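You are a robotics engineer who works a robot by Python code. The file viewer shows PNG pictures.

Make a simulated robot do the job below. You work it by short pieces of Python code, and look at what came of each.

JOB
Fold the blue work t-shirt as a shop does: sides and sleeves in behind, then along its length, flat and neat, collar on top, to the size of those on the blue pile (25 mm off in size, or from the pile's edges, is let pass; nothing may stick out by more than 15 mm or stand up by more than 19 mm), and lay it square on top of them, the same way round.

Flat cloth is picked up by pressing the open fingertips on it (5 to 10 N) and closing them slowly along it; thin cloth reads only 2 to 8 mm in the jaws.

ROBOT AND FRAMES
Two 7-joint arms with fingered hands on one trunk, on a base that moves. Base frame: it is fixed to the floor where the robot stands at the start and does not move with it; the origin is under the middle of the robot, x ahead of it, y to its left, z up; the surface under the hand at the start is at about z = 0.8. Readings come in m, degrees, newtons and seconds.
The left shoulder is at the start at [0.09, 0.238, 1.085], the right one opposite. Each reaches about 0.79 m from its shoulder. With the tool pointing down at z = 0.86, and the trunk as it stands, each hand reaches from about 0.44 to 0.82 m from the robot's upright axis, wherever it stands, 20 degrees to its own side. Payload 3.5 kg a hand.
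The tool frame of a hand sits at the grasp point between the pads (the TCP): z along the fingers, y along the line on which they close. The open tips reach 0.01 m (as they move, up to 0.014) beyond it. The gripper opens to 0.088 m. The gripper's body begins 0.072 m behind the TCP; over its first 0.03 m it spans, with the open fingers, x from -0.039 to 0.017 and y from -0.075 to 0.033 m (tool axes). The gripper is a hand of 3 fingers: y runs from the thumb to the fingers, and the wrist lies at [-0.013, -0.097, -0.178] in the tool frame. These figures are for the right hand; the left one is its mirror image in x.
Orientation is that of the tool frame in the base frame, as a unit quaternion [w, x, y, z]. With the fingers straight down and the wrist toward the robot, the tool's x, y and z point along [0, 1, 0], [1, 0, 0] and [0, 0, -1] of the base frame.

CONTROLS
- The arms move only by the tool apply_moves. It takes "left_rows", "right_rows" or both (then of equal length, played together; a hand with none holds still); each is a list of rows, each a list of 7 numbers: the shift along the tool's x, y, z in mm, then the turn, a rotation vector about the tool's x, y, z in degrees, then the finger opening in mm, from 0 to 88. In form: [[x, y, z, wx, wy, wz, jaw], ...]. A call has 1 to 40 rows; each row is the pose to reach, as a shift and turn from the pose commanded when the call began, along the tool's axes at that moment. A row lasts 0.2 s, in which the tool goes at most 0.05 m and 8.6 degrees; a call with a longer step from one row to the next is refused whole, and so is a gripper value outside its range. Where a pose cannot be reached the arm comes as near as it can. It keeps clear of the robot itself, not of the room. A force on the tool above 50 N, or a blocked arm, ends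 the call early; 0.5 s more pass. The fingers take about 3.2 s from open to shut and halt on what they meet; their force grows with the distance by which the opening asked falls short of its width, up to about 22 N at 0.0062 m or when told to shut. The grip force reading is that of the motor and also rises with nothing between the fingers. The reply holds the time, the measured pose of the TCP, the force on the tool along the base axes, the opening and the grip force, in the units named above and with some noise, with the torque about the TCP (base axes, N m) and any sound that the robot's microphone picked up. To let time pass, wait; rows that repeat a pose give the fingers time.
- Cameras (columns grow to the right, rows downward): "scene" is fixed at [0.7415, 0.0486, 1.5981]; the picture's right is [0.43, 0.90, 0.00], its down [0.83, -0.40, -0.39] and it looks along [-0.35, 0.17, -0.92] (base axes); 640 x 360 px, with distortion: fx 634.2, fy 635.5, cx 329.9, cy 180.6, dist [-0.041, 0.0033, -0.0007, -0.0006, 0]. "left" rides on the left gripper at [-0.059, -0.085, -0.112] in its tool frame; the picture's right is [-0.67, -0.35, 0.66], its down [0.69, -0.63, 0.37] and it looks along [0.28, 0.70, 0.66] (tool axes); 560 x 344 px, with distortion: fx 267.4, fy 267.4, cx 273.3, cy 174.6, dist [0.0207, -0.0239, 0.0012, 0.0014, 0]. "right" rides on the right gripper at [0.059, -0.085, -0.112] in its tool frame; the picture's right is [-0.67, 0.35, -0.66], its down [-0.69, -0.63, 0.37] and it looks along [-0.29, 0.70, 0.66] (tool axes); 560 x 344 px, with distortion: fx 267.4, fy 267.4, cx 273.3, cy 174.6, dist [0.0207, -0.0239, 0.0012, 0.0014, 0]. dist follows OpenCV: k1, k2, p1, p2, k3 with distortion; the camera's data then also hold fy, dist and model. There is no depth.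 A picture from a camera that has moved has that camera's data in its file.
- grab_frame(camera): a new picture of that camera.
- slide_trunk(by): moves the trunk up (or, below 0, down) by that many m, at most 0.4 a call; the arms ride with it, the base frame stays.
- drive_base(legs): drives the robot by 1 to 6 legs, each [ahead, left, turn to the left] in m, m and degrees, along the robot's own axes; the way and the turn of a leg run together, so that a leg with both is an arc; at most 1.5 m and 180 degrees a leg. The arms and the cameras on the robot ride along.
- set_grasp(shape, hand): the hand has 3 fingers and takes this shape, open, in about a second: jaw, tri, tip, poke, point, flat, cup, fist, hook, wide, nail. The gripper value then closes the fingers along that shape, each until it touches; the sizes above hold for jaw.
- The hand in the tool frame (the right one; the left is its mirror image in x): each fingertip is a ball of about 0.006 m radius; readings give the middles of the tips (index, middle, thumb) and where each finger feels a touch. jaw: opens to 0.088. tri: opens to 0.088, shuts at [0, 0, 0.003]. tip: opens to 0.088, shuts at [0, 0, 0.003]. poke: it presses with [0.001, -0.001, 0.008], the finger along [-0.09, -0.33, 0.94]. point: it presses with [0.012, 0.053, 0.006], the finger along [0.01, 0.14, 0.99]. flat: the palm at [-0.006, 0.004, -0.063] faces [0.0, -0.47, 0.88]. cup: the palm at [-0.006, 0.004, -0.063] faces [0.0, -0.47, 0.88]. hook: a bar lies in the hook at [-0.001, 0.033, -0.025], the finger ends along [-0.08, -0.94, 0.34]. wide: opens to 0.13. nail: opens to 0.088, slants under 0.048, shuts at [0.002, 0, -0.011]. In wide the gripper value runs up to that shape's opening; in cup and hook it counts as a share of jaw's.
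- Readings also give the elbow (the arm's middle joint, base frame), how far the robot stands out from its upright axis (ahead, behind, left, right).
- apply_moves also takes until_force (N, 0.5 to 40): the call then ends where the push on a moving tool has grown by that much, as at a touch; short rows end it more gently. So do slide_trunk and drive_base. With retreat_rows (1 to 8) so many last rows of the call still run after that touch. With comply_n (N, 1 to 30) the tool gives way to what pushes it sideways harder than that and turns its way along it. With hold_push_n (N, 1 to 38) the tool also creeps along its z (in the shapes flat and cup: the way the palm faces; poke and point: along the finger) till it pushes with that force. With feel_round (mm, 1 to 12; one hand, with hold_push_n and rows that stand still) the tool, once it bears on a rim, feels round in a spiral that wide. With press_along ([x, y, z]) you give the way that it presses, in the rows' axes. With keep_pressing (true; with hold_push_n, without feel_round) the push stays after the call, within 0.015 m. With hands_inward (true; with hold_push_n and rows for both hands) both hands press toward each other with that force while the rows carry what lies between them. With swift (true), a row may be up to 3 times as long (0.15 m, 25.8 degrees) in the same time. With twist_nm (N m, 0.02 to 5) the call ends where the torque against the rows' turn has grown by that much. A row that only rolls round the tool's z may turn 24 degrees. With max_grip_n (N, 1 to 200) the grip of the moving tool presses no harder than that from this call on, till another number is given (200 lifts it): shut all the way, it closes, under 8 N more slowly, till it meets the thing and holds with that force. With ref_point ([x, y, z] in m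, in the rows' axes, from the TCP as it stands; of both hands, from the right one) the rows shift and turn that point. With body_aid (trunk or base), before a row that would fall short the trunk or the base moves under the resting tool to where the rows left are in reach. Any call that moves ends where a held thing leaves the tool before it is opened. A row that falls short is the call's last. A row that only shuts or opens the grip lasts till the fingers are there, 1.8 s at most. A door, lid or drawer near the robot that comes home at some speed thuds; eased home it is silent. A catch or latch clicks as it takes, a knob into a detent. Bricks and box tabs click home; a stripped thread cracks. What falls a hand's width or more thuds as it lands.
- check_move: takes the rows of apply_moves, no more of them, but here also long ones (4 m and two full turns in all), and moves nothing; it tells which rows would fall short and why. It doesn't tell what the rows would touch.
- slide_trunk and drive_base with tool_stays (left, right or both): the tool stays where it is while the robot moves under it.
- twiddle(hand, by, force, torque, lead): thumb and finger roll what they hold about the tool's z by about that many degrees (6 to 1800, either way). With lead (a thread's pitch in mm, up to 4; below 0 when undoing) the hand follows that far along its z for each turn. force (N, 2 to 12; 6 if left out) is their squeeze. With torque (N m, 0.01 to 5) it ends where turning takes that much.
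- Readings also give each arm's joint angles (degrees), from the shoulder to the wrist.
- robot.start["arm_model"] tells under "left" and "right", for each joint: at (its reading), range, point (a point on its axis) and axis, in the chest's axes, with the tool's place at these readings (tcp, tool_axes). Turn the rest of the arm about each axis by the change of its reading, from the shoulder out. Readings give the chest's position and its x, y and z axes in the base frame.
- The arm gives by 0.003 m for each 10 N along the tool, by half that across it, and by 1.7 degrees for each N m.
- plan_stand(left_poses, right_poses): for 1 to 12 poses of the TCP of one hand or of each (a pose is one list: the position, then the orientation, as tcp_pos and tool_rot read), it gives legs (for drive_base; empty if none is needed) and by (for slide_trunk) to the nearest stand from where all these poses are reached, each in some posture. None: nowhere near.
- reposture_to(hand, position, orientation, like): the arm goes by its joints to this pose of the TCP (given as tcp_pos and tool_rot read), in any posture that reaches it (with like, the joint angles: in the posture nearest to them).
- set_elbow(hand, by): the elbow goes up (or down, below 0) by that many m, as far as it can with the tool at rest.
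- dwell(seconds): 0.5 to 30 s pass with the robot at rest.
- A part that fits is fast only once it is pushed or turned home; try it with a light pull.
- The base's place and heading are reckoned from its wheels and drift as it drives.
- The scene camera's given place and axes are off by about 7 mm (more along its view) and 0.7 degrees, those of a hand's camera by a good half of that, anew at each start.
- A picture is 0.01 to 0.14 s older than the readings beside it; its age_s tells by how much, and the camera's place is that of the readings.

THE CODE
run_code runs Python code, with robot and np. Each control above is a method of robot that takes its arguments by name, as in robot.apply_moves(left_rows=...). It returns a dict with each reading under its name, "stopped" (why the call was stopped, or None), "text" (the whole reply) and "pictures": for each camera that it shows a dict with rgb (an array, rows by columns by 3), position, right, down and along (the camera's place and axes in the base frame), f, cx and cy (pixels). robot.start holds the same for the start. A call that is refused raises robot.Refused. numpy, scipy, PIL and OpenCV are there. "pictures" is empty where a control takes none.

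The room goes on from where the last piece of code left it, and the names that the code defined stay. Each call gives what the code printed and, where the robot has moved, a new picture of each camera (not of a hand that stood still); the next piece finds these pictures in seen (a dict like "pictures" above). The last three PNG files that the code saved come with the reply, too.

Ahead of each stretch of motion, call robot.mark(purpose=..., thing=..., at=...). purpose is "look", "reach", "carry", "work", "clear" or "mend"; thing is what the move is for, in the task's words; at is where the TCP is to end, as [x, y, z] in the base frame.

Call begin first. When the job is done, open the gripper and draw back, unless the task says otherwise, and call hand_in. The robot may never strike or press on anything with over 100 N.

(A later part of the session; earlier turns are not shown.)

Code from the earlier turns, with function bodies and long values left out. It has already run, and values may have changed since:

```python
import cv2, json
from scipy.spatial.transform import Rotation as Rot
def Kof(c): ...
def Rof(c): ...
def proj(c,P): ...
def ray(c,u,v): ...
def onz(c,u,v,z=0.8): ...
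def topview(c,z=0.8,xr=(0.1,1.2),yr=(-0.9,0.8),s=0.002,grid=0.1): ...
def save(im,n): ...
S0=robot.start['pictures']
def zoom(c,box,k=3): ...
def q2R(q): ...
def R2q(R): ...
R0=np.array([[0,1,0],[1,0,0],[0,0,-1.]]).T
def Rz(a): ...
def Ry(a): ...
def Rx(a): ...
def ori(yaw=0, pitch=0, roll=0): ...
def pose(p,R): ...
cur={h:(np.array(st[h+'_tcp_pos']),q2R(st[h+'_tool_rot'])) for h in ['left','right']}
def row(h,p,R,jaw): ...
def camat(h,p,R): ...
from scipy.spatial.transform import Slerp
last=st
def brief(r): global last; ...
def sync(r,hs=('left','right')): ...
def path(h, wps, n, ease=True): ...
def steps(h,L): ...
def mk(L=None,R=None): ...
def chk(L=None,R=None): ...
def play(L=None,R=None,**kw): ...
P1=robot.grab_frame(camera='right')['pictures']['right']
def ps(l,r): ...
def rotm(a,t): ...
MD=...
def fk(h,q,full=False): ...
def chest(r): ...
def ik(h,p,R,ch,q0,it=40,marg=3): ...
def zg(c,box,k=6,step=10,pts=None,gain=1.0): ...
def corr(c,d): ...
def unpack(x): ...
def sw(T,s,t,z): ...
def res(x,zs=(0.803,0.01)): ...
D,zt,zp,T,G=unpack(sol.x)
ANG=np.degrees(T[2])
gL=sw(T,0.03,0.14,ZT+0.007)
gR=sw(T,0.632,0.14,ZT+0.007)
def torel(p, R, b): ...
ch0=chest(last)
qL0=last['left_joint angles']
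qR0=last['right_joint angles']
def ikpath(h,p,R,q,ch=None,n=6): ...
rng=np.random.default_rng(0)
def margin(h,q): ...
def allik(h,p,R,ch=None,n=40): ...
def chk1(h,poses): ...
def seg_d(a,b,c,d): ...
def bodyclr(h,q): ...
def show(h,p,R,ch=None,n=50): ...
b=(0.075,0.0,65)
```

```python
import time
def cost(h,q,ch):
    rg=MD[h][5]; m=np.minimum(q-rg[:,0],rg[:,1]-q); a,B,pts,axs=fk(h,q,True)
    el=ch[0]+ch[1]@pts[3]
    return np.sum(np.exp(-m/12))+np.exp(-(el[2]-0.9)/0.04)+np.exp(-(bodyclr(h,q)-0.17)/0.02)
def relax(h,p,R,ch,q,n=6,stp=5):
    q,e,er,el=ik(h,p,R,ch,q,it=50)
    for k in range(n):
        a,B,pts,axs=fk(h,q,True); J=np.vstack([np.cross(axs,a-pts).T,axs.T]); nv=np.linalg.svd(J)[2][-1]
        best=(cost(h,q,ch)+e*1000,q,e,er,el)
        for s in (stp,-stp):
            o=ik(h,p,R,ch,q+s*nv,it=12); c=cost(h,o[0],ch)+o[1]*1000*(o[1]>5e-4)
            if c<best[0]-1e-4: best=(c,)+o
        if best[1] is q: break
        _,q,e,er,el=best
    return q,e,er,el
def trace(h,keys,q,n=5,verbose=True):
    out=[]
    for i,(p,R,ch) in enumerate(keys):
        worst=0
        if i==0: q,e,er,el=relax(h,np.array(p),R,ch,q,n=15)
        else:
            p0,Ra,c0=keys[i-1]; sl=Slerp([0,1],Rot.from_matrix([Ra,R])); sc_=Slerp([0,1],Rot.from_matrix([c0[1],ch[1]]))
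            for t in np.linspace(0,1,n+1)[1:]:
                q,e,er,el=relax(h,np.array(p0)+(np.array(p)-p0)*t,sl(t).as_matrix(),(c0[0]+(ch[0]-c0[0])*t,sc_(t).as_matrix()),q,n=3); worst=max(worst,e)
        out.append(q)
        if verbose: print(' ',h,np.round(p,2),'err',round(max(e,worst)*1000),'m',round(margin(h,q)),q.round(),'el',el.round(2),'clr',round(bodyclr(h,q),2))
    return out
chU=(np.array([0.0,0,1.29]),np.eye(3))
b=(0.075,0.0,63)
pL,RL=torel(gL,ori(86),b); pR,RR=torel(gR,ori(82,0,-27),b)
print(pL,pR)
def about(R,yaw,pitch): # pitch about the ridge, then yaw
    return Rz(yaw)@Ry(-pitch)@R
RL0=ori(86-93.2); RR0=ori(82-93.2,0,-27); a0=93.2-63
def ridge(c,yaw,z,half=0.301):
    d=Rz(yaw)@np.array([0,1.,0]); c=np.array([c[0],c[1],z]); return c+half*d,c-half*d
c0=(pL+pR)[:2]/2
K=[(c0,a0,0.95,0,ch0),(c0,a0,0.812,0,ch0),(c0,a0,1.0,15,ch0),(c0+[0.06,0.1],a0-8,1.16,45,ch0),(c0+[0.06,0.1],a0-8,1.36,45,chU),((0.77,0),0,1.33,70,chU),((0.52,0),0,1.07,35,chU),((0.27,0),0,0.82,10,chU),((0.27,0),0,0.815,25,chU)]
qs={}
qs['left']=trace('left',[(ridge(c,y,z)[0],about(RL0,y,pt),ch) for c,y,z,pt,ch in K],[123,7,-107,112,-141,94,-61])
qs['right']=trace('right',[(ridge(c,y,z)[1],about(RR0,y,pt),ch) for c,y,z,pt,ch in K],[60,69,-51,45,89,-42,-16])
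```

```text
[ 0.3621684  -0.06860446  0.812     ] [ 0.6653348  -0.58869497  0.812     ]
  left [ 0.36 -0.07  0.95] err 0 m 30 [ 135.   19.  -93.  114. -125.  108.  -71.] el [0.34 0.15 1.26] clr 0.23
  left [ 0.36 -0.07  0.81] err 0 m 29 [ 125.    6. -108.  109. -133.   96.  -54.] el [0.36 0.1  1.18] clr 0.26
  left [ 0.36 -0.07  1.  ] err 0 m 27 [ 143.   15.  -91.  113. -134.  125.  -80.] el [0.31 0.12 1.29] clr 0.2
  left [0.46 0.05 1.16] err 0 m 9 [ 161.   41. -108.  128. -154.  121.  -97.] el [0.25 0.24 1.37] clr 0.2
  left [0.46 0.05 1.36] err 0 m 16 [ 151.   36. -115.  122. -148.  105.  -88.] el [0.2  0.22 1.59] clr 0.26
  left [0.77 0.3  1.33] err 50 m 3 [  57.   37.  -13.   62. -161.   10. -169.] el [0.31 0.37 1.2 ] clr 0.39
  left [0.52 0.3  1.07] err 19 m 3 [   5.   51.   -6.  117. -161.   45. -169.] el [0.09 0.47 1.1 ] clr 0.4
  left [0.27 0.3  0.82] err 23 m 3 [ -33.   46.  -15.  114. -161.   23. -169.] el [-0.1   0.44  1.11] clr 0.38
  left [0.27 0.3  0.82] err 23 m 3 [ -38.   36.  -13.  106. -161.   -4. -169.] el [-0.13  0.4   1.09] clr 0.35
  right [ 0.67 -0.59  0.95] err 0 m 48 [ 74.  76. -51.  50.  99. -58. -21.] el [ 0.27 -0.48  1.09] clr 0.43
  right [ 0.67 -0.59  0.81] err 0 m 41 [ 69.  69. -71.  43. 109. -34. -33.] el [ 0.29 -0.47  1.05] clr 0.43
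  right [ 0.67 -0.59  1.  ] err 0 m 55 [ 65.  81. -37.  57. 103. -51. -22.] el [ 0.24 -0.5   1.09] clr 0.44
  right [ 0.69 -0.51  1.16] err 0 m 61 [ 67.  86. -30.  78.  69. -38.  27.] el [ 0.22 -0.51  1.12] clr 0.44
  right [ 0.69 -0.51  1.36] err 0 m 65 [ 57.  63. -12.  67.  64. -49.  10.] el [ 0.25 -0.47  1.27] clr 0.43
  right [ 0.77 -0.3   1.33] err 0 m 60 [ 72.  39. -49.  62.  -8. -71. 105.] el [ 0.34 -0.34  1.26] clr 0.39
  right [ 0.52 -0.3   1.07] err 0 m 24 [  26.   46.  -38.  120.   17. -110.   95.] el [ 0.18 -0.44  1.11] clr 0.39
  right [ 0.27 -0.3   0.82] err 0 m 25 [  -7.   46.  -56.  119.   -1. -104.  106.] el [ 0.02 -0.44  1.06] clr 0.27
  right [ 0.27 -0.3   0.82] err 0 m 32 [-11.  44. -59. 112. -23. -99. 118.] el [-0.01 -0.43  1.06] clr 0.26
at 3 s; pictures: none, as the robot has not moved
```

```python
def bfk(h,Q):
    at,pt,ax,tcp,TA,rg=MD[h]; N=len(Q)
    R=np.tile(np.eye(3),(N,1,1)); t=np.zeros((N,3)); pts=np.zeros((N,7,3)); axs=np.zeros((N,7,3)); th=np.radians(Q-at)
    for i in range(7):
        pts[:,i]=R@pt[i]+t; axs[:,i]=R@ax[i]; a=ax[i]
        Kx=np.array([[0,-a[2],a[1]],[a[2],0,-a[0]],[-a[1],a[0],0]])
        Ri=np.eye(3)+np.sin(th[:,i])[:,None,None]*Kx+(1-np.cos(th[:,i]))[:,None,None]*(Kx@Kx)
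        ti=pt[i]-Ri@pt[i]; t=np.einsum('nij,nj->ni',R,ti)+t; R=R@Ri
    return R@tcp+t,R@TA,pts,axs
def bik(h,p,R,ch,Q,it=30):
    pl=ch[1].T@(np.array(p)-ch[0]); Rl=ch[1].T@R; Q=Q.copy()
    for k in range(it):
        a,B,pts,axs=bfk(h,Q)
        e=np.concatenate([pl-a,0.3*Rot.from_matrix(Rl@B.transpose(0,2,1)).as_rotvec()],1)
        J=np.concatenate([np.cross(axs,a[:,None]-pts),0.3*axs],2).transpose(0,2,1)
        dq=np.degrees(np.einsum('nji,nj->ni',J,np.linalg.solve(J@J.transpose(0,2,1)+1e-4*np.eye(6),e[...,None])[...,0]))
        Q+=dq*np.minimum(1,30/np.maximum(np.abs(dq).max(1),1e-9))[:,None]
    Q=(Q+180)%360-180
    return Q,np.linalg.norm(e,axis=1)
def bclr(pts,a):
    S=np.concatenate([pts[:,3,None]+(pts[:,5,None]-pts[:,3,None])*np.linspace(0,1,6)[None,:,None],((pts[:,5]+a)/2)[:,None],a[:,None],((pts[:,2]+pts[:,3])/2)[:,None]],1)
    return np.sqrt(S[...,0]**2+S[...,1]**2+np.maximum(np.abs(S[...,2])-0.3,0)**2).min(1)
def sols(h,p,R,ch,N=500,seed=None,zmin=0.88):
    rg=MD[h][5]; Q=rng.uniform(rg[:,0],rg[:,1],(N,7))
    if seed is not None and len(seed): Q[:N//2]=seed[rng.integers(len(seed),size=N//2)]+rng.normal(0,8,(N//2,7))
    Q,e=bik(h,p,R,ch,Q); m=np.minimum(Q-rg[:,0],rg[:,1]-Q); ok=(e<1e-3)&(m.min(1)>1); Q=Q[ok]; m=m[ok]
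    if not len(Q): return Q,np.zeros(0),np.zeros((0,3))
    a,B,pts,axs=bfk(h,Q); el=ch[0]+pts[:,3]@ch[1].T
    c=np.exp(-m/10).sum(1)+np.exp(-(el[:,2]-zmin)/0.03)+np.exp(-(bclr(pts,a)-0.16)/0.02)
    return Q,c,el
def dense(keys,n):
    out=[keys[0]]; idx=[0]
    for (p0,Ra,c0),(p,R,ch) in zip(keys[:-1],keys[1:]):
        sl=Slerp([0,1],Rot.from_matrix([Ra,R])); sc_=Slerp([0,1],Rot.from_matrix([c0[1],ch[1]]))
        for t in np.linspace(0,1,n+1)[1:]: out.append((np.array(p0)+(np.array(p)-p0)*t,sl(t).as_matrix(),(c0[0]+(ch[0]-c0[0])*t,sc_(t).as_matrix())))
        idx.append(len(out)-1)
    return out,idx
def dp(h,keys,n=4,q0=None,N=400,maxj=40,verbose=True):
    W,idx=dense(keys,n); Ls=[]; Qp=None
    for i,(p,R,ch) in enumerate(W):
        Q,c,el=sols(h,p,R,ch,N,Qp)
        if not len(Q): print('  no solution at',i,np.round(p,2)); return None
        if i==0: tot=c+(0 if q0 is None else np.abs(Q-q0).max(1)/10); bp=None
        else:
            d=np.abs(Q[:,None]-Qp[None]).max(2); M=tot[None]+(d/25)**2*0.3+(d>maxj)*100; bp=M.argmin(1); tot=M.min(1)+c
        Ls.append((Q,c,el,bp)); Qp=Q
    k=tot.argmin(); T_=tot[k]; out=[]
    for Q,c,el,bp in Ls[::-1]:
        out.append((Q[k],c[k],el[k])); k=bp[k] if bp is not None else 0
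    out=out[::-1]; print(h,'total',round(T_,1),'min margin',round(min(margin(h,o[0]) for o in out)))
    if verbose:
        for i in idx: print('  ',np.round(W[i][0],2),'m',round(margin(h,out[i][0])),out[i][0].round(),out[i][2].round(2),round(bodyclr(h,out[i][0]),2))
    return out
t=time.time()
oL=dp('left',[(ridge(c,y,z)[0],about(RL0,y,pt),ch) for c,y,z,pt,ch in K]); print(time.time()-t)
oR=dp('right',[(ridge(c,y,z)[1],about(RR0,y,pt),ch) for c,y,z,pt,ch in K])
```

```text
left total 35.2 min margin 2
   [ 0.36 -0.07  0.95] m 6 [ 152.   16. -106.  114.  124.  -84.  166.] [0.29 0.12 1.32] 0.21
   [ 0.36 -0.07  0.81] m 2 [ 156.  -10. -125.  108.  112.  -50.  170.] [0.24 0.01 1.26] 0.15
   [ 0.36 -0.07  1.  ] m 2 [ 163.   12. -105.  112.  131.  -94.  170.] [0.23 0.09 1.34] 0.15
   [0.46 0.05 1.16] m 6 [ 160.   41. -108.  128.  109. -121.  166.] [0.25 0.24 1.37] 0.2
   [0.46 0.05 1.36] m 11 [ 142.   39. -107.  122.  101. -118.  161.] [0.23 0.24 1.57] 0.27
   [0.77 0.3  1.33] m 64 [ 64.  51. -43.  66. -31. -21. 103.] [0.3  0.41 1.25] 0.41
   [0.52 0.3  1.07] m 22 [ 25.  76. -45. 122.   8. -51.  95.] [0.14 0.52 1.22] 0.43
   [0.27 0.3  0.82] m 24 [ -3.  70. -64. 120. -21. -51. 112.] [0.04 0.51 1.17] 0.36
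   [0.27 0.3  0.82] m 31 [ -7.  66. -68. 113. -49. -59. 134.] [0.02 0.5  1.14] 0.35
2.0470683574676514
right total 3.0 min margin 17
   [ 0.67 -0.59  0.95] m 48 [ 72.  75. -48.  50.  98. -59. -21.] [ 0.27 -0.48  1.09] 0.43
   [ 0.67 -0.59  0.81] m 40 [ 59.  64. -39.  42.  89. -45. -30.] [ 0.28 -0.46  1.02] 0.43
   [ 0.67 -0.59  1.  ] m 55 [ 59.  75. -21.  57.  94. -58. -21.] [ 0.25 -0.5   1.07] 0.44
   [ 0.69 -0.51  1.16] m 66 [ 58.  67.   2.  78.  64. -57.  14.] [ 0.27 -0.48  1.04] 0.43
   [ 0.69 -0.51  1.36] m 65 [ 56.  57.  -2.  67.  60. -54.   5.] [ 0.26 -0.45  1.25] 0.42
   [ 0.77 -0.3   1.33] m 52 [ 65.  29. -25.  61. -25. -62.  89.] [ 0.33 -0.31  1.22] 0.37
   [ 0.52 -0.3   1.07] m 24 [  18.   35.  -26.  120.    6. -102.   78.] [ 0.16 -0.4   1.06] 0.36
   [ 0.27 -0.3   0.82] m 25 [ -10.   44.  -53.  119.   -4. -101.  102.] [ 0.   -0.43  1.06] 0.27
   [ 0.27 -0.3   0.82] m 32 [ -10.   45.  -60.  112.  -22. -100.  120.] [-0.   -0.44  1.06] 0.26
at 3 s; pictures: none, as the robot has not moved
```

```python
def plan1(side,b,dyN,tlN,dyF,tlF,sN=0.03,sF=0.632):
    # side=+1: left fold line, left hand near; side=-1: right fold line, right hand near
    gN=sw(T,sN,side*0.14,0.812); gF=sw(T,sF,side*0.14,0.812)
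    pN=torel(gN,R0,b)[0]; pF=torel(gF,R0,b)[0]; a0=side*90+ANG-b[2]; c0=(pN+pF)[:2]/2; half=np.linalg.norm(pN-pF)/2
    RN=ori(side*dyN,0,side*tlN); RF=ori(side*dyF,0,-side*tlF)
    K=[(c0,a0,0.95,0,ch0),(c0,a0,0.812,0,ch0),(c0,a0,0.95,10,ch0),(c0+[0.06,side*0.12],a0-side*10,1.16,45,ch0),(c0+[0.06,side*0.12],a0-side*10,1.36,45,chU),((0.77,0),0,1.33,70,chU),((0.52,0),0,1.07,35,chU),((0.27,0),0,0.82,10,chU),((0.27,0),0,0.815,25,chU)]
    RLx,RRx=(RN,RF) if side>0 else (RF,RN)
    return [(ridge(c,y,z,half)[0],about(RLx,y,pt),ch) for c,y,z,pt,ch in K],[(ridge(c,y,z,half)[1],about(RRx,y,pt),ch) for c,y,z,pt,ch in K]
kl,kr=plan1(-1,(0.075,0.30,-57),-8,0,-10,27)
dp('left',kl); dp('right',kr)
for b in [(0.075,0.0,55),(0.075,-0.04,63),(0.075,-0.06,72)]:
  for dy,tl in [(-10,0),(-25,0),(-10,-15),(-25,-15)]:
    kl,kr=plan1(1,b,dy,tl,-10,32); print(b,dy,tl,end=' '); o=dp('left',kl,verbose=False)
    if o: print('      ',o[4][0].round())
  dp('right',kr,verbose=False)
```

```text
left total 2.8 min margin 17
   [0.67 0.57 0.95] m 50 [ 75.  75. -52.  52.  98. -58. -18.] [0.28 0.48 1.09] 0.43
   [0.67 0.57 0.81] m 42 [ 61.  64. -46.  44.  89. -43. -26.] [0.29 0.46 1.02] 0.43
   [0.67 0.57 0.95] m 56 [ 63.  76. -37.  58.  94. -51. -19.] [0.26 0.49 1.07] 0.43
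   [0.69 0.47 1.16] m 59 [ 58.  67.  -2.  85.  57. -60.  26.] [0.27 0.48 1.04] 0.43
   [0.69 0.47 1.36] m 69 [ 56.  62. -13.  75.  54. -53.  23.] [0.25 0.46 1.27] 0.43
   [0.77 0.3  1.33] m 56 [ 67.  33. -35.  62. -19. -65.  95.] [0.33 0.33 1.23] 0.38
   [0.52 0.3  1.07] m 24 [  19.   38.  -28.  120.    8. -102.   80.] [0.16 0.41 1.07] 0.37
   [0.27 0.3  0.82] m 25 [ -10.   45.  -53.  119.   -5. -100.  101.] [0.   0.44 1.06] 0.27
   [0.27 0.3  0.82] m 32 [ -10.   46.  -61.  112.  -22. -100.  120.] [0.   0.44 1.06] 0.26
right total 36.2 min margin 1
   [0.38 0.04 0.95] m 9 [ 152.   20. -109.  117.  120.  -80.  163.] [ 0.29 -0.14  1.32] 0.22
   [0.38 0.04 0.81] m 2 [ 159.  -11. -130.  112.  107.  -43.  170.] [ 0.23 -0.01  1.26] 0.15
   [0.38 0.04 0.95] m 3 [ 159.   12. -112.  117.  120.  -82.  169.] [ 0.26 -0.1   1.33] 0.18
   [ 0.48 -0.1   1.16] m 11 [ 159.   52. -113.  133.   95. -113.  157.] [ 0.25 -0.3   1.36] 0.23
   [ 0.48 -0.1   1.36] m 17 [ 131.   51. -101.  127.   89. -119.  152.] [ 0.25 -0.32  1.53] 0.3
   [ 0.77 -0.3   1.33] m 64 [ 64.  50. -42.  66. -31. -20. 101.] [ 0.3  -0.41  1.25] 0.41
   [ 0.52 -0.3   1.07] m 22 [ 23.  74. -41. 122.  10. -50.  91.] [ 0.13 -0.52  1.21] 0.43
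   [ 0.27 -0.3   0.82] m 24 [ -7.  69. -59. 120. -21. -49. 107.] [ 0.02 -0.51  1.16] 0.36
   [ 0.27 -0.3   0.82] m 31 [ -8.  65. -65. 113. -50. -58. 132.] [ 0.01 -0.5   1.14] 0.35
(0.075, 0.0, 55) -10 0 left total 128.2 min margin 1
       [ 124.   13. -110.  117. -135.   97.  -49.]
(0.075, 0.0, 55) -25 0 left total 130.3 min margin 2
       [ 127.   14. -114.  122. -141.   88.  -51.]
(0.075, 0.0, 55) -10 -15 left total 135.7 min margin 2
       [ 130.   12. -118.  126. -145.   86.  -22.]
(0.075, 0.0, 55) -25 -15 left total 149.9 min margin 1
       [ 134.   13. -124.  130. -154.   76.  -20.]
right total 3.0 min margin 19
(0.075, -0.04, 63) -10 0 left total 17.3 min margin 1
       [ 145.   -0. -126.  109.  101.  -60.  171.]
(0.075, -0.04, 63) -25 0 left total 11.0 min margin 6
       [ 119.   17. -109.  115.   86.  -91.  166.]
(0.075, -0.04, 63) -10 -15 left total 127.1 min margin 1
       [  73.   20.  -75.  120.  148.  143. -111.]
(0.075, -0.04, 63) -25 -15 left total 131.8 min margin 4
       [ 131.   15. -123.  123. -155.   69.  -32.]
right total 2.8 min margin 19
(0.075, -0.06, 72) -10 0 left total 10.3 min margin 8
       [ 130.    3. -113.  101.   97.  -79.  163.]
(0.075, -0.06, 72) -25 0 left total 6.5 min margin 18
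       [ 106.   14.  -96.  106.   82. -101.  151.]
(0.075, -0.06, 72) -10 -15 left total 122.1 min margin 1
       [  69.   12.  -70.  111.  149.  134. -119.]
(0.075, -0.06, 72) -25 -15 left total 6.9 min margin 14
       [  82.   21.  -80.  114.   63. -106.  145.]
right total 2.7 min margin 19
at 3 s; pictures: none, as the robot has not moved
```

```python
for x,y,tl in [(0.93,0.3,30),(0.96,0.25,30),(0.90,0.3,10),(0.9,0.2,0)]:
    print(x,y,tl,ps(None,[pose([x,y,0.812],ori(90,0,-tl))]))
B1=(0.065,-0.045,72)
for tl in [24,28,32]:
    kl,kr=plan1(1,B1,-15,0,-10,tl); o=dp('right',kr,verbose=False)
    if o: print(tl,o[4][0].round())
kl,kr=plan1(1,B1,-15,0,-10,28); oL=dp('left',kl,verbose=True)
hovR=(np.array([0.50,-0.53,1.05]),ori(10,0,-22))
Q,c,el=sols('right',*hovR,ch0,600); k=np.argsort(c+10*(Q[:,5]>0)+5*(Q[:,2]>0))[0]; qh=Q[k]; print(qh.round(),el[k].round(2))
for t in np.linspace(0,1,9):
    q=np.array(qR0)*(1-t)+qh*t; a,Bm,pts,_=fk('right',q,True); print(np.round(ch0[0]+ch0[1]@a,2),np.round(ch0[0]+ch0[1]@pts[3],2),np.round(ch0[1]@Bm[:,2],2))
pL,RL=torel(gL,ori(90+ANG-15),B1); print(pL)
Lp=path('left',[(pL+[0,0,0.14],RL,50)],12)+[(pL,RL,50),(pL-[0,0,0.008],RL,50)]
chk(L=Lp)
```

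```text
0.93 0.3 30 legs: [[0.075, 0.225, 0.0], [0.0, 0.0, 60.0]] by: 0.0
0.96 0.25 30 legs: None by: None
0.9 0.3 10 legs: None by: None
0.9 0.2 0 legs: None by: None
right total 3.4 min margin 16
24 [ 58.  63. -25.  25.  95. -51. -46.]
right total 3.0 min margin 18
28 [ 53.  66. -28.  34.  90. -46. -38.]
right total 2.8 min margin 19
32 [ 49.  67. -25.  41.  81. -43. -33.]
left total 9.4 min margin 10
   [ 0.39 -0.12  0.95] m 20 [138.  16. -97. 105. 112. -92. 152.] [0.34 0.13 1.26] 0.25
   [ 0.39 -0.12  0.81] m 10 [ 126.    4. -109.  101.   94.  -84.  162.] [0.35 0.09 1.18] 0.25
   [ 0.39 -0.12  0.95] m 12 [142.  11. -99. 106. 110. -98. 160.] [0.32 0.1  1.27] 0.23
   [0.5  0.01 1.16] m 20 [ 128.   47.  -79.  124.   87. -129.  139.] [0.35 0.3  1.26] 0.24
   [0.5  0.01 1.36] m 26 [ 115.   44.  -82.  118.   77. -116.  131.] [0.31 0.3  1.47] 0.31
   [0.77 0.3  1.33] m 62 [ 63.  50. -39.  64. -33. -12.  91.] [0.3  0.41 1.25] 0.41
   [0.52 0.3  1.07] m 23 [ 30.  80. -51. 121.   4. -43.  93.] [0.14 0.52 1.25] 0.44
   [0.27 0.3  0.82] m 25 [  1.  73. -68. 119. -26. -46. 110.] [0.05 0.52 1.18] 0.37
   [0.27 0.3  0.82] m 32 [ -5.  68. -69. 112. -54. -55. 131.] [0.03 0.51 1.15] 0.36
[ 84. 114. -66. 102. 106. -66.  18.] [ 0.11 -0.52  1.19]
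[ 0.43 -0.3   1.14] [ 0.19 -0.47  1.27] [ 0.1  -0.1  -0.99]
[ 0.42 -0.25  1.11] [ 0.19 -0.48  1.25] [-0.06  0.32 -0.95]
[ 0.42 -0.18  1.12] [ 0.19 -0.49  1.23] [-0.12  0.78 -0.61]
[ 0.44 -0.14  1.18] [ 0.18 -0.5   1.22] [ 0.06  1.   -0.04]
[ 0.51 -0.18  1.26] [ 0.17 -0.51  1.21] [0.47 0.76 0.46]
[ 0.58 -0.28  1.28] [ 0.16 -0.51  1.2 ] [0.85 0.16 0.5 ]
[ 0.61 -0.41  1.23] [ 0.14 -0.52  1.19] [ 0.91 -0.41  0.06]
[ 0.58 -0.5   1.14] [ 0.12 -0.52  1.19] [ 0.58 -0.6  -0.55]
[ 0.5  -0.53  1.05] [ 0.11 -0.52  1.19] [ 0.07 -0.37 -0.93]
[ 0.39288235 -0.11980124  0.812     ]
every row is in reach
at 3 s; pictures: scene
```

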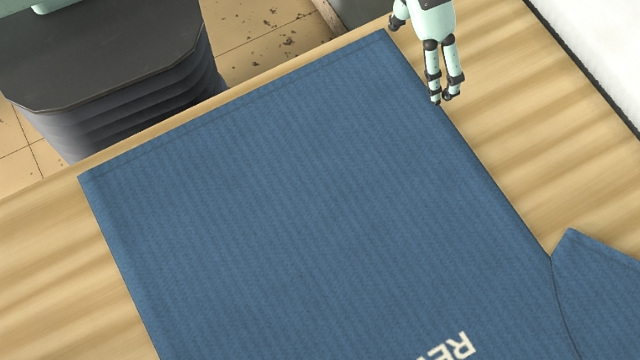

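```python
robot.mark(purpose='reach',thing='the blue work t-shirt',at=[0.9,0.325,0.812])
r=robot.reposture_to(hand='right',position=[0.50,-0.53,1.04],orientation=R2q(ori(10,0,-24)),like=[65,95,-40,100,95,-70,10]); brief(r); sync(r,['right'])
robot.mark(purpose='reach',thing='the blue work t-shirt',at=[0.30,0.29,0.812])
Lp=path('left',[(pL+[0.01,0.02,0.13],RL,52)],12)
print(steps('left',Lp)); chk(L=Lp)
r=play(L=Lp)
```

```text
Traceback (most recent call last):
  File "code21", line 3, in <module>
    r=robot.reposture_to(hand='right',position=[0.50,-0.53,1.04],orientation=R2q(ori(10,0,-24)),like=[65,95,-40,100,95,-70,10]); brief(r); sync(r,['right'])
Refused: it found no way there; nothing moved
at 3 s; pictures: scene
```

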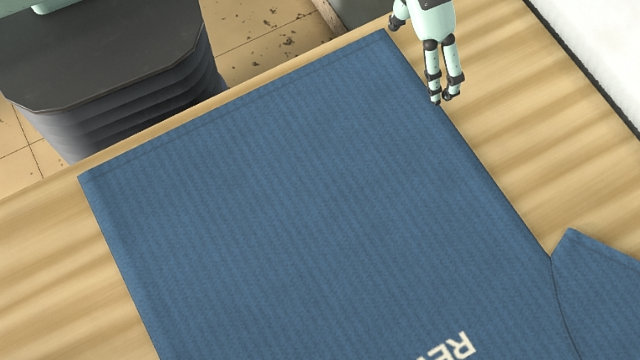

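```python
def sweep(h,q0,q1,ch):
    Q=np.array(q0)[None]+(np.array(q1)-q0)[None]*np.linspace(0,1,25)[:,None]
    a,Bm,pts,_=bfk(h,Q); a=ch[0]+a@ch[1].T; d=a[-1]-a[0]; t=np.clip((a-a[0])@d/(d@d),0,1)
    return np.linalg.norm(a-a[0]-t[:,None]*d,axis=1).max(),min(a[0,2],a[-1,2])-a[:,2].min(),bclr(pts,(a-ch[0])@ch[1]).min()
for p,R in [([0.50,-0.53,1.04],ori(10,0,-24)),([0.55,-0.50,1.12],ori(10,0,-24)),([0.55,-0.50,1.15],ori(10,20,-24)),([0.56,-0.45,1.18],ori(10,25,-15)),([0.55,-0.42,1.15],ori(10,20,-10))]:
    Q,c,el=sols('right',np.array(p),R,ch0,500); ok=(Q[:,5]<0)&(Q[:,2]<10)&(c<0.6); Q=Q[ok]; el=el[ok]
    S=np.array([sweep('right',qR0,q,ch0) for q in Q]); k=np.argsort(S[:,0])
    print(p,[(Q[i].round().tolist(),S[i].round(3).tolist()) for i in (k[0],k[len(k)//2])])
```

```text
[0.5, -0.53, 1.04] [([9.0, 140.0, -19.0, 100.0, 127.0, -29.0, -1.0], [0.137, 0.0, 0.33]), ([96.0, 114.0, -79.0, 105.0, 101.0, -65.0, 20.0], [0.206, 0.0, 0.33])]
[0.55, -0.5, 1.12] [([-3.0, 139.0, 7.0, 83.0, 134.0, -51.0, 3.0], [0.178, 0.028, 0.33]), ([101.0, 100.0, -67.0, 91.0, 107.0, -85.0, 24.0], [0.285, 0.0, 0.33])]
[0.55, -0.5, 1.15] [([16.0, 140.0, -15.0, 97.0, 119.0, -23.0, 10.0], [0.125, 0.06, 0.33]), ([98.0, 111.0, -67.0, 102.0, 94.0, -59.0, 27.0], [0.234, 0.029, 0.33])]
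[0.56, -0.45, 1.18] [([17.0, 141.0, -10.0, 97.0, 132.0, -23.0, 5.0], [0.138, 0.055, 0.33]), ([115.0, 109.0, -79.0, 102.0, 99.0, -59.0, 32.0], [0.248, 0.024, 0.33])]
[0.55, -0.42, 1.15] [([16.0, 140.0, -7.0, 100.0, 134.0, -27.0, 9.0], [0.149, 0.055, 0.33]), ([84.0, 107.0, -48.0, 105.0, 104.0, -63.0, 35.0], [0.244, 0.029, 0.33])]
at 3 s; pictures: none, as the robot has not moved
```

```python
pT,RT=np.array([0.50,-0.53,1.04]),ori(10,0,-24)
Q,c,el=sols('right',pT,RT,ch0,800); ok=(Q[:,5]<0)&(Q[:,2]<10)&(c<0.6); Q=Q[ok]
S=np.array([sweep('right',qR0,q,ch0) for q in Q]); k=np.argmin(np.abs(S[:,0]-0.165)); print(Q[k].round(),S[k])
robot.mark(purpose='reach',thing='the blue work t-shirt',at=[0.9,0.325,0.812])
r=robot.reposture_to(hand='right',position=pT.tolist(),orientation=R2q(RT),like=Q[k].tolist()); brief(r); sync(r,['right'])
robot.mark(purpose='reach',thing='the blue work t-shirt',at=[0.30,0.29,0.812])
Lp=path('left',[(pL+[0.01,0.02,0.13],RL,52)],12)
print(steps('left',Lp)); c_=chk(L=Lp)
if 'every row' in c_['text']: r=play(L=Lp)
```

```text
[ 20. 127. -17. 101. 112. -45.  12.] [0.16196681 0.         0.33016118]
t 7.2 stopped None
left [0.4498, 0.3109, 1.0305] F [1.0, 0.0, 1.2] w 0.0877 g 0.0 J [49.8, 102.6, -15.3, 129.9, 110.1, -87.3, 78.3] elb [0.149, 0.524, 1.164]
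right [0.5008, -0.5306, 1.0398] F [0.0, -3.4, -0.5] w 0.0881 g 0.1 J [22.4, 126.4, -18.6, 101.0, 111.7, -46.4, 12.5] elb [0.109, -0.487, 1.255]
  | robot x, y, heading: [0.0014, 0.0001, 0.0]
  | chest position: [0.0368, -0.0003, 1.0896]
(np.float64(0.04391728679274414), np.float64(0.6632224069592367))
every row is in reach
t 10.7 stopped None
left [0.402, -0.1009, 0.9436] F [-1.4, -0.6, 1.5] w 0.0517 g 0.1 J [113.1, 18.4, -77.4, 109.0, 111.1, -126.7, 164.0] elb [0.389, 0.174, 1.156]
right [0.5011, -0.5314, 1.0395] F [-0.5, -2.4, -0.9] w 0.0881 g 0.1 J [22.5, 126.6, -18.7, 101.3, 111.6, -46.3, 12.6] elb [0.108, -0.486, 1.256]
  | left joints allow a turn about the tool's z of: [170.0, -20.0]
  | robot x, y, heading: [0.0014, 0.0001, 0.0]
  | chest position: [0.0374, -0.0021, 1.0898]
at 11 s; pictures: scene, right, left
```

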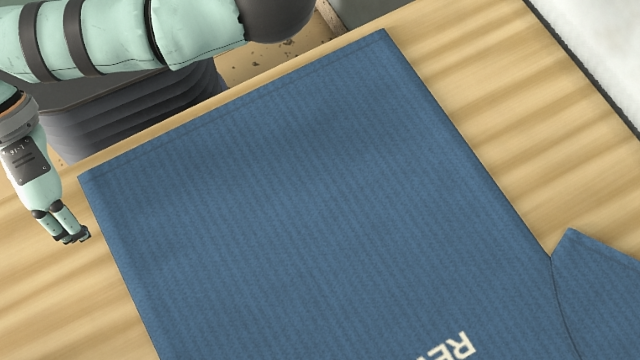

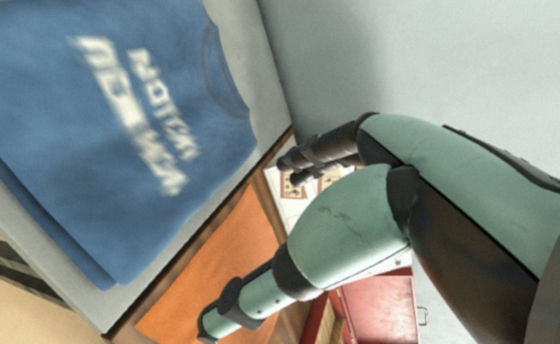

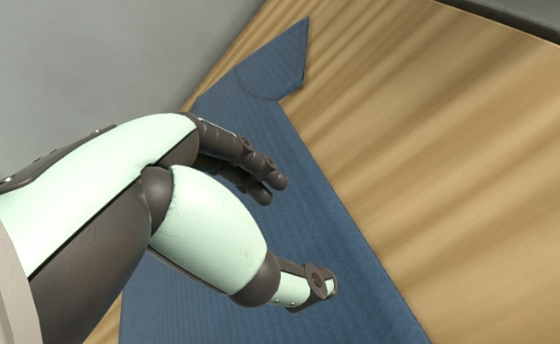

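```python
P2=seen['right']; PL2=seen['left']; SC2=seen['scene']
def hp(c,z,box,s=0.001):
    t=topview(c,z,*box,s,0).astype(np.float32).mean(2); return cv2.GaussianBlur(t,(0,0),3)-cv2.GaussianBlur(t,(0,0),20)
box=((0.55,0.72),(-0.62,-0.36))
for z in [0.81,0.82,0.83,0.84,0.85]:
    a=hp(corr(P1,D['right']),z,box); b=hp(corr(P2,D['right']),z,box)
    m=cv2.matchTemplate(a,b[22:-22,22:-22],cv2.TM_CCOEFF_NORMED); _,v,_,loc=cv2.minMaxLoc(m); print(z,round(v,2),loc[0]-22,loc[1]-22)
save(np.hstack([topview(corr(c,D['right']),0.83,(0.42,0.9),(-0.68,-0.28),0.0007,0.05) for c in (P1,P2)]),'a.png')
save(topview(corr(PL2,D['left']),0.805,(0.3,1.05),(-0.35,0.2),0.001,0.05),'b.png')
print(onz(corr(PL2,D['left']),309,16,0.805),onz(corr(PL2,D['left']),279,100,0.805),sw(T,*(G['pit']*[1,-1]),0.805))
```

```text
0.81 0.96 13 6
0.82 0.98 7 3
0.83 0.99 1 1
0.84 0.99 -5 -1
0.85 0.98 -11 -4
[ 0.82483831 -0.20570819  0.805     ] [ 0.70227978 -0.08421871  0.805     ] [ 0.70008592 -0.07519918  0.805     ]
at 11 s; pictures: a.png, b.png
```

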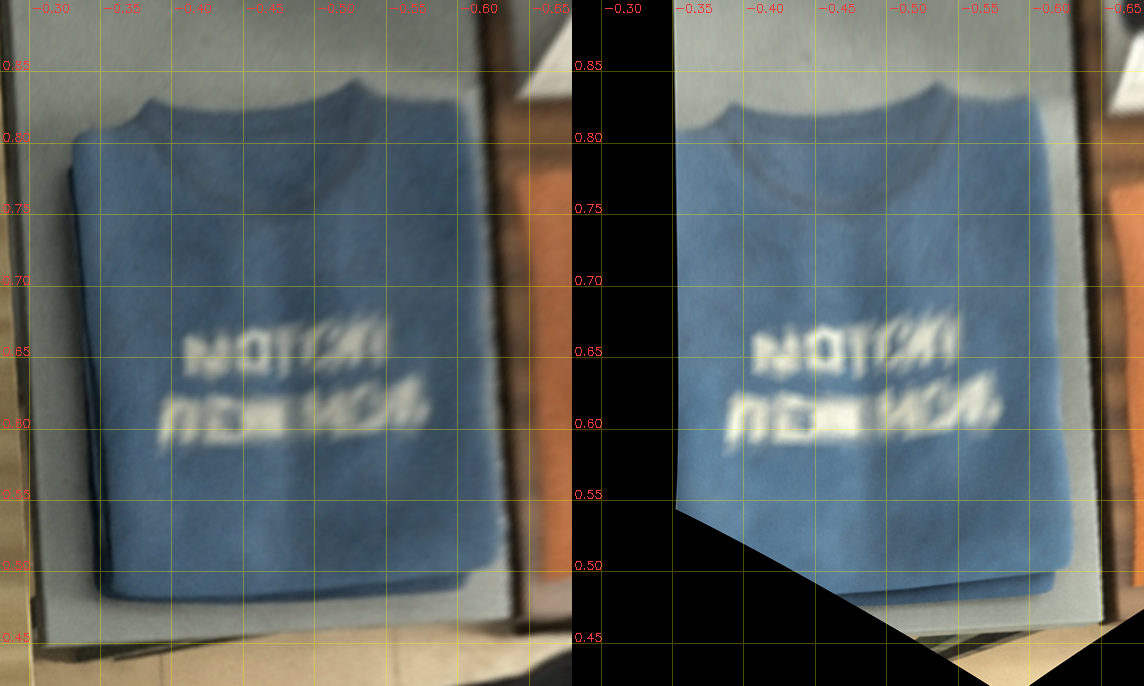

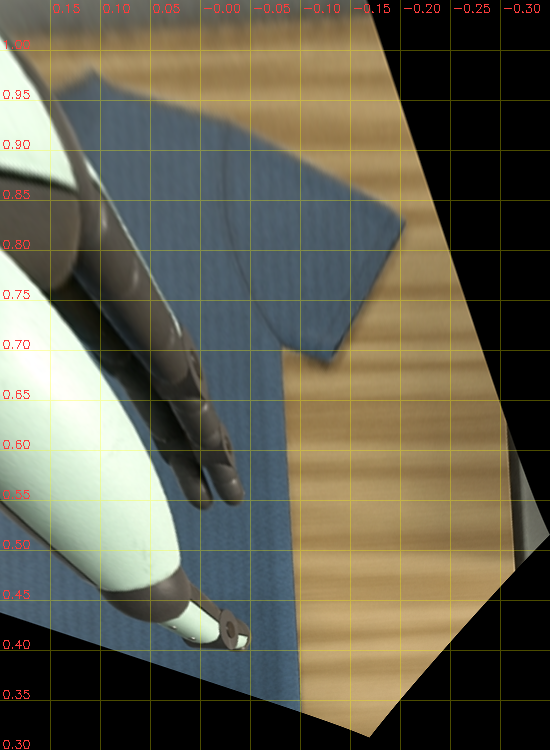

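```python
def leg_to(b,frm=None):
    x,y,hd=frm if frm is not None else last['robot x, y, heading']
    d=Rz(hd).T@np.array([b[0]-x,b[1]-y,0]); th=b[2]-hd; a=np.radians(th)
    u=Rz(-th/2)@d*((a/2)/np.sin(a/2) if abs(a)>1e-6 else 1)
    return [float(u[0]),float(u[1]),float(th)]
lg=leg_to((0.06,-0.045,72)); print(lg)
robot.mark(purpose='reach',thing='the blue work t-shirt',at=[0.30,0.29,0.812])
r=robot.drive_base(legs=[lg]); brief(r); sync(r)
```

```text
[0.022340481450884565, -0.07582222849564453, 72.0]
t 14.3 stopped None
left [0.274, 0.3085, 0.944] F [0.8, -2.1, 0.9] w 0.0517 g 0.1 J [113.1, 18.5, -77.4, 109.1, 111.2, -126.7, 163.9] elb [0.0069, 0.378, 1.156]
right [0.7147, 0.2744, 1.0397] F [1.8, -1.0, -0.4] w 0.0881 g 0.1 J [23.3, 126.9, -19.8, 101.6, 111.6, -45.5, 12.6] elb [0.555, -0.087, 1.257]
  | robot x, y, heading: [0.0614, -0.0424, 72.8]
  | chest position: [0.072, -0.0107, 1.0898]
at 14 s; pictures: scene, right, left
```

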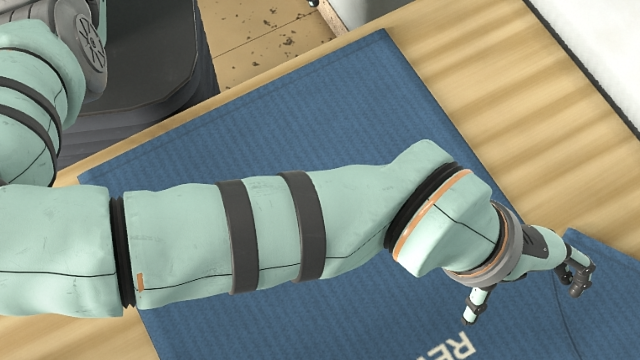

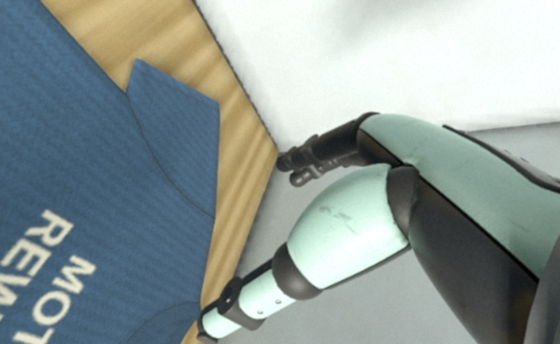

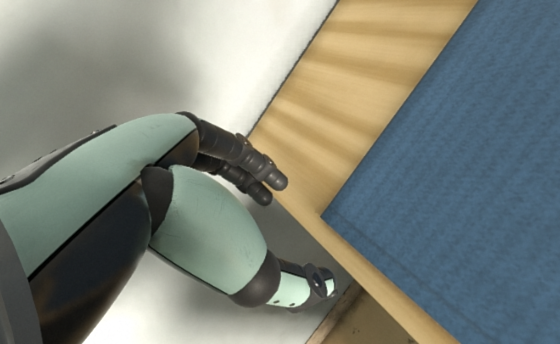

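```python
P3=seen['right']; PL3=seen['left']; SC3=seen['scene']
def outline():
    pts=[(0,.2457),(.409,.2475),(.3895,.2935),(.524,.38),(.6304,.2084),(.6942,.0765)]
    return pts+[(s,-t) for s,t in pts[::-1]]
def tv(c,name,z,xr,yr,s,polys=(),grid=0.05):
    im=topview(corr(c,D[name]),z,xr,yr,s,grid)
    for P in polys:
        uv=np.array([[(yr[1]-p[1])/s,(xr[1]-p[0])/s] for p in P]).round().astype(np.int32)
        if len(uv)==1: cv2.circle(im,tuple(map(int,uv[0])),4,(255,0,0),1)
        else: cv2.polylines(im,[uv],True,(255,0,0),1)
    return im
OL=[sw(T,s,t,0) for s,t in outline()]
a=tv(P3,'right',0.806,(0.6,1.05),(0.15,0.68),0.001,[OL,[gR]]); b=tv(PL3,'left',0.806,(0.15,0.6),(0.15,0.68),0.001,[OL,[gL]])
save(np.hstack([a,b]),'a.png')
save(np.hstack([zg(SC2,(0,0,260,170),2,20),zg(SC3,(0,0,260,170),2,20,gain=1.6)]),'b.png')
save(zg(seen['scene'],(60,0,260,170),5,10,gain=1.8),'c.png')
```

```text
Traceback (most recent call last):
  File "code26", line 15, in <module>
    save(np.hstack([a,b]),'a.png')
         ~~~~~~~~~^^^^^^^
ValueError: all the input array dimensions except for the concatenation axis must match exactly, but along dimension 0, the array at index 0 has size 451 and the array at index 1 has size 450
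at 14 s; pictures: none, as the robot has not moved
```

```python
def hs(*ims):
    H=max(i.shape[0] for i in ims); return np.hstack([np.pad(i,((0,H-i.shape[0]),(0,4),(0,0))) for i in ims])
save(hs(a,b),'a.png')
save(hs(zg(S0['scene'],(0,0,260,170),3,20,gain=1.6),zg(SC3,(60,0,260,170),3,20,gain=1.6)),'b.png')
```

```text
at 14 s; pictures: a.png, b.png
```

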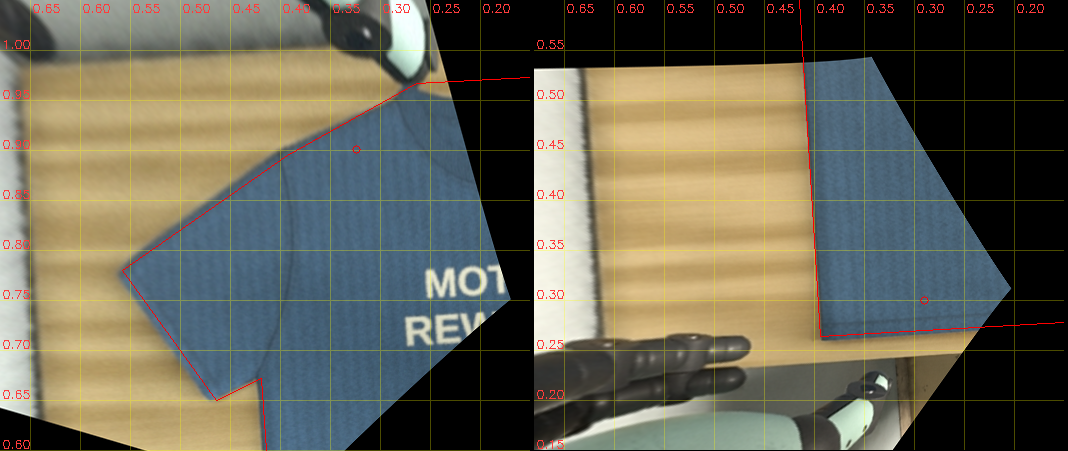

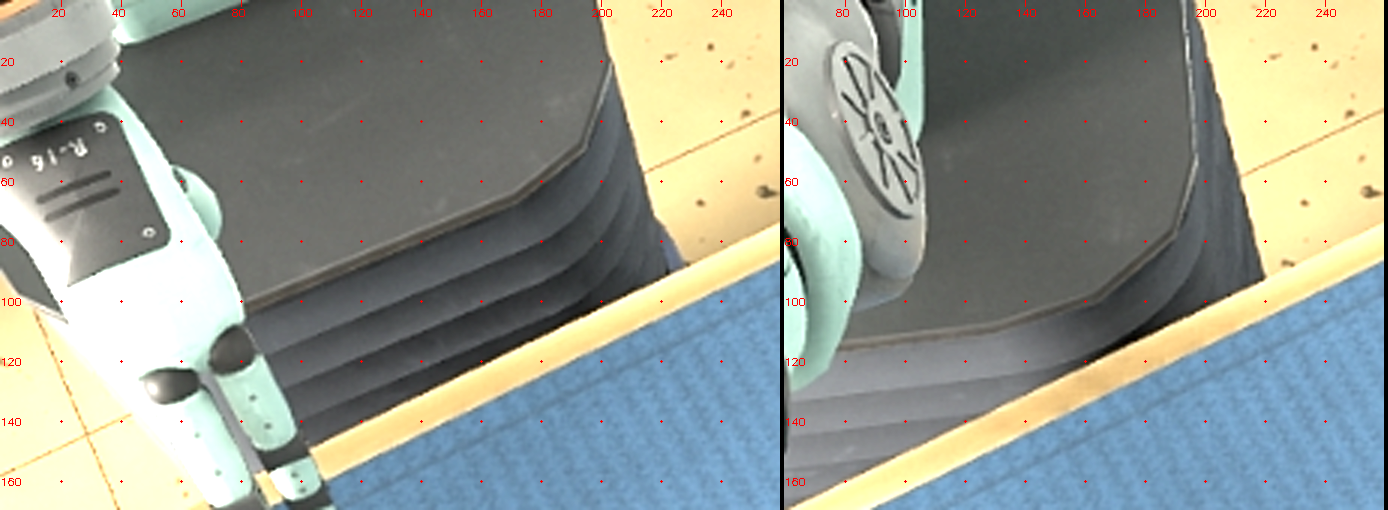

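```python
cs=corr(SC3,D['scene']); bb=last['robot x, y, heading']
for z in [0.55,0.6,0.65,0.7,0.75,0.8]:
    A=[onz(cs,u,v,z)[:2].round(3).tolist() for u,v in [(172,66),(194,48),(203,21),(50,112),(22,110)]]
    W=[onz(cs,u,v,z) for u,v in [(197,52),(189,77),(164,99),(131,109)]]
    print(z,A,'|',[(Rz(bb[2]).T@(w-[bb[0],bb[1],0]))[:2].round(3).tolist() for w in W],'max x',round(max(w[0] for w in W),3))
gL=sw(T,0.03,0.138,0.815); gR=sw(T,0.632,0.138,0.815)
RgL=ori(90+ANG-15); RgR=ori(90+ANG-10,0,-28)
Lp=path('left',[(gL+[0,0,0.05],RgL,52),(gL+[0,0,0.02],RgL,52)],10); Rp=path('right',[(gR+[-0.02,0,0.07],RgR,52),(gR+[0,0,0.02],RgR,52)],10)
print(steps('left',Lp),steps('right',Rp))
c_=chk(Lp+[(gL-[0,0,0.008],RgL,52)],Rp+[(gR-[0,0,0.008],RgR,52)]); print(c_['text'])
```

```text
0.55 [[0.001, 0.092], [-0.019, 0.146], [-0.071, 0.186], [-0.006, -0.152], [-0.035, -0.199]] | [[0.162, 0.122], [0.142, 0.067], [0.091, 0.026], [0.028, 0.014]] max x 0.064
0.6 [[0.037, 0.09], [0.018, 0.142], [-0.032, 0.18], [0.029, -0.142], [0.002, -0.187]] | [[0.168, 0.086], [0.149, 0.034], [0.101, -0.005], [0.041, -0.016]] max x 0.096
0.65 [[0.072, 0.089], [0.054, 0.137], [0.007, 0.174], [0.065, -0.132], [0.04, -0.175]] | [[0.174, 0.051], [0.156, 0.001], [0.11, -0.036], [0.053, -0.047]] max x 0.128
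0.7 [[0.107, 0.087], [0.09, 0.133], [0.045, 0.168], [0.101, -0.122], [0.077, -0.163]] | [[0.181, 0.015], [0.163, -0.032], [0.12, -0.067], [0.066, -0.077]] max x 0.161
0.75 [[0.143, 0.085], [0.127, 0.129], [0.084, 0.161], [0.137, -0.113], [0.114, -0.151]] | [[0.187, -0.02], [0.171, -0.065], [0.13, -0.098], [0.079, -0.107]] max x 0.193
0.8 [[0.178, 0.083], [0.163, 0.124], [0.123, 0.155], [0.172, -0.103], [0.151, -0.139]] | [[0.193, -0.056], [0.178, -0.097], [0.139, -0.129], [0.091, -0.138]] max x 0.226
(np.float64(0.014232027061684627), np.float64(0.16413984447673377)) (np.float64(0.03535661442514562), np.float64(0.6363206726086534))
right hand would fall short: row 7, 8, 9, 10, 11 (row 7: joint 1, 5 at its end (1 is at the shoulder); short by 0.02 m and 0.0 degrees; another posture of the arm reaches the last pose; with body_aid the robot looks for a place from which the rows are in reach)
right hand would fall short: row 7, 8, 9, 10, 11 (row 7: joint 1, 5 at its end (1 is at the shoulder); short by 0.02 m and 0.0 degrees; another posture of the arm reaches the last pose; with body_aid the robot looks for a place from which the rows are in reach)
left fingertips at the last pose, as now bent (base frame): [[0.312, 0.319, 0.804], [0.298, 0.322, 0.804], [0.294, 0.257, 0.804]]
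right fingertips at the last pose, as now bent (base frame): [[0.903, 0.371, 0.803], [0.915, 0.371, 0.809], [0.895, 0.272, 0.807]]
at 14 s; pictures: scene
```

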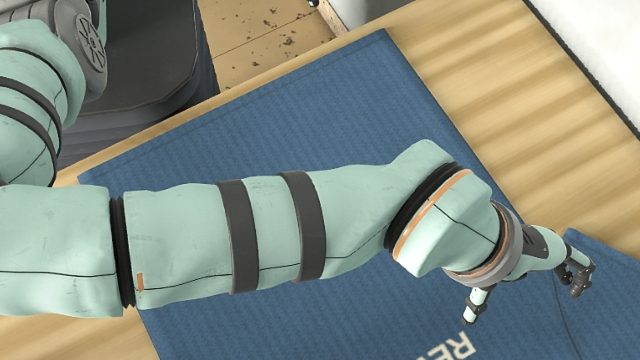

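```python
ch=chest(last)
Q,c,el=sols('right',*cur['right'],ch,1500,zmin=0.7); ok=(Q[:,5]<0)&(Q[:,2]<60); Q=Q[ok]; el=el[ok]
k=np.argsort(-el[:,2])
for i in k[np.linspace(0,len(k)-1,16).astype(int)]: print(Q[i].round(),el[i].round(3))
print('target')
Q,c,el=sols('right',gR,RgR,ch,1500,zmin=0.7); ok=(Q[:,5]<0)&(Q[:,2]<60); Q=Q[ok]; el=el[ok]
k=np.argsort(-el[:,2])
for i in k[np.linspace(0,len(k)-1,10).astype(int)]: print(Q[i].round(),el[i].round(3))
for wps in [[(np.array([0.76,0.29,0.90]),RgR,52),(gR+[0,0,0.02],RgR,52)],[(np.array([0.86,0.31,1.02]),RgR,52),(gR+[0,0,0.02],RgR,52)]]:
    Rp=path('right',wps,16); chk(None,Rp+[(gR-[0,0,0.008],RgR,52)])
```

```text
[  5. 146. -21. 100. 140. -23. -13.] [ 0.502 -0.039  1.318]
[ 15. 132. -17. 101. 116. -38.   8.] [ 0.543 -0.075  1.277]
[ 42. 117. -29. 102. 105. -58.  18.] [ 0.583 -0.095  1.213]
[ 64. 115. -49. 104. 103. -62.  19.] [ 0.589 -0.097  1.2  ]
[ 81. 114. -64. 104. 102. -64.  20.] [ 0.591 -0.097  1.195]
[101. 114. -84. 105. 100. -65.  20.] [ 0.593 -0.097  1.19 ]
[ 119.  114. -101.  105.   99.  -66.   20.] [ 0.594 -0.097  1.185]
[ 139.  114. -120.  104.   98.  -68.   20.] [ 0.596 -0.097  1.18 ]
[ 152.  115. -132.  104.   97.  -69.   21.] [ 0.597 -0.096  1.175]
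[ -9. 105.  32.  99. 101. -72.  21.] [ 0.6   -0.095  1.164]
[ 14.  95.  17. 101.  99. -85.  24.] [ 0.612 -0.085  1.116]
[  27.   80.   19.  102.   96. -106.   26.] [ 0.616 -0.052  1.048]
[  36.   67.   24.  102.   94. -124.   28.] [ 0.605 -0.008  0.998]
[  40.   61.   28.  102.   93. -133.   29.] [0.594 0.02  0.978]
[  47.   50.   33.  103.   92. -149.   30.] [0.571 0.067 0.955]
[  54.   42.   39.  103.   91. -163.   31.] [0.544 0.111 0.948]
target
[  88.   69. -145.   34. -150.  -26.  -85.] [0.59  0.102 1.091]
[ 72.  75. -94.  35. 143. -28. -53.] [0.602 0.067 1.068]
[ 67.  75. -79.  35. 130. -31. -47.] [0.604 0.061 1.058]
[ 59.  73. -57.  35. 113. -37. -42.] [0.603 0.055 1.041]
[ 53.  68. -32.  34.  94. -45. -40.] [0.599 0.053 1.019]
[ 50.  62.  -9.  34.  78. -52. -40.] [0.591 0.059 0.999]
[ 50.  56.  13.  34.  62. -59. -44.] [0.581 0.072 0.983]
[ 52.  51.  28.  34.  50. -63. -47.] [0.572 0.085 0.975]
[ 57.  46.  50.  35.  31. -66. -55.] [0.56  0.109 0.973]
[ 56.  47.  43.  34.  37. -65. -52.] [0.564 0.101 0.972]
every row is in reach
right hand would fall short: row 11, 12, 13, 14, 15, 16, 17 (row 11: joint 1, 5 at its end (1 is at the shoulder); short by 0.024 m and 0.0 degrees; another posture of the arm reaches the last pose; with body_aid the robot looks for a place from which the rows are in reach)
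at 14 s; pictures: scene
```

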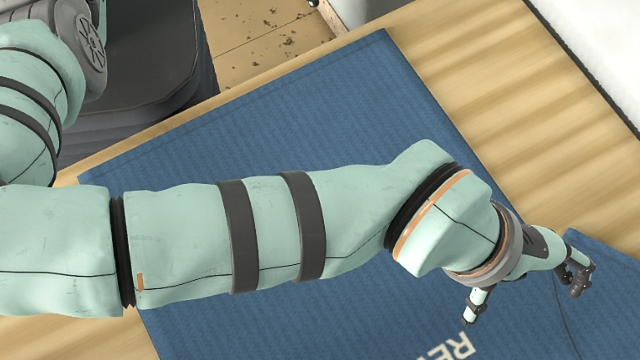

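```python
ftL=np.array(last['left_fingertips']); print(ftL); ftR=ftL*[-1,1,1]
for pit in [0,1,2,3]:
    print(pit,((ftR@ori(90+ANG-10,pit,-28).T)[:,2]*1000).round(1),((ftL@ori(90+ANG-15,pit).T)[:,2]*1000).round(1))
RgR=ori(90+ANG-10,2,-28); RgL=ori(90+ANG-15,0.5)
gL=sw(T,0.03,0.138,0.83); gR=sw(T,0.634,0.139,0.83)-np.array([0.007,0,0])
Lp=path('left',[(gL+[0,0,0.04],RgL,52),(gL,RgL,52)],12); Rp=path('right',[(np.array([0.77,0.295,0.905]),RgR,58),(gR,RgR,52)],12)
print(steps('left',Lp),steps('right',Rp))
c_=chk(Lp+[(gL-[0,0,0.02],RgL,52)],Rp+[(gR+[0.01,0,-0.02],RgR,52)])
if 'every row' in c_['text']:
    robot.mark(purpose='reach',thing='the blue work t-shirt',at=gR.tolist())
    r=play(Lp,Rp); print(r['right_fingertips'])
```

```text
[[-0.0052  0.0318  0.003 ]
 [ 0.0095  0.0327  0.0025]
 [ 0.0002 -0.0327  0.0034]]
0 [-5.1  2.3 -2.9] [-3.  -2.5 -3.4]
1 [-4.5  2.8 -3.5] [-2.4 -1.9 -4. ]
2 [-4.   3.4 -4. ] [-1.9 -1.4 -4.5]
3 [-3.4  4.  -4.6] [-1.3 -0.8 -5.1]
(np.float64(0.012278238349099342), np.float64(0.17699233048176122)) (np.float64(0.02999124622272161), np.float64(0.90482436644538))
every row is in reach
t 17.8 stopped None
left [0.3, 0.2886, 0.8296] F [-1.3, 0.2, 2.8] w 0.0517 g 0.0 J [100.6, 6.9, -86.6, 101.4, 92.7, -122.6, 164.4] elb [0.04, 0.361, 1.069]
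right [0.8952, 0.3233, 0.831] F [2.8, -1.0, -0.8] w 0.0534 g 0.2 J [45.9, 69.5, -19.3, 43.8, 85.8, -47.8, -32.2] elb [0.6, 0.03, 1.014]
  | left joints allow a turn about the tool's z of: [210.0, -10.0]
  | right joints allow a turn about the tool's z of: [10.0, -10.0]
  | robot x, y, heading: [0.0614, -0.0424, 72.8]
  | chest position: [0.0727, -0.0103, 1.0905]
[[0.0057, 0.0325, 0.003], [-0.0081, 0.0326, 0.0031], [0.0005, -0.0335, 0.0033]]
at 18 s; pictures: scene, right, left
```

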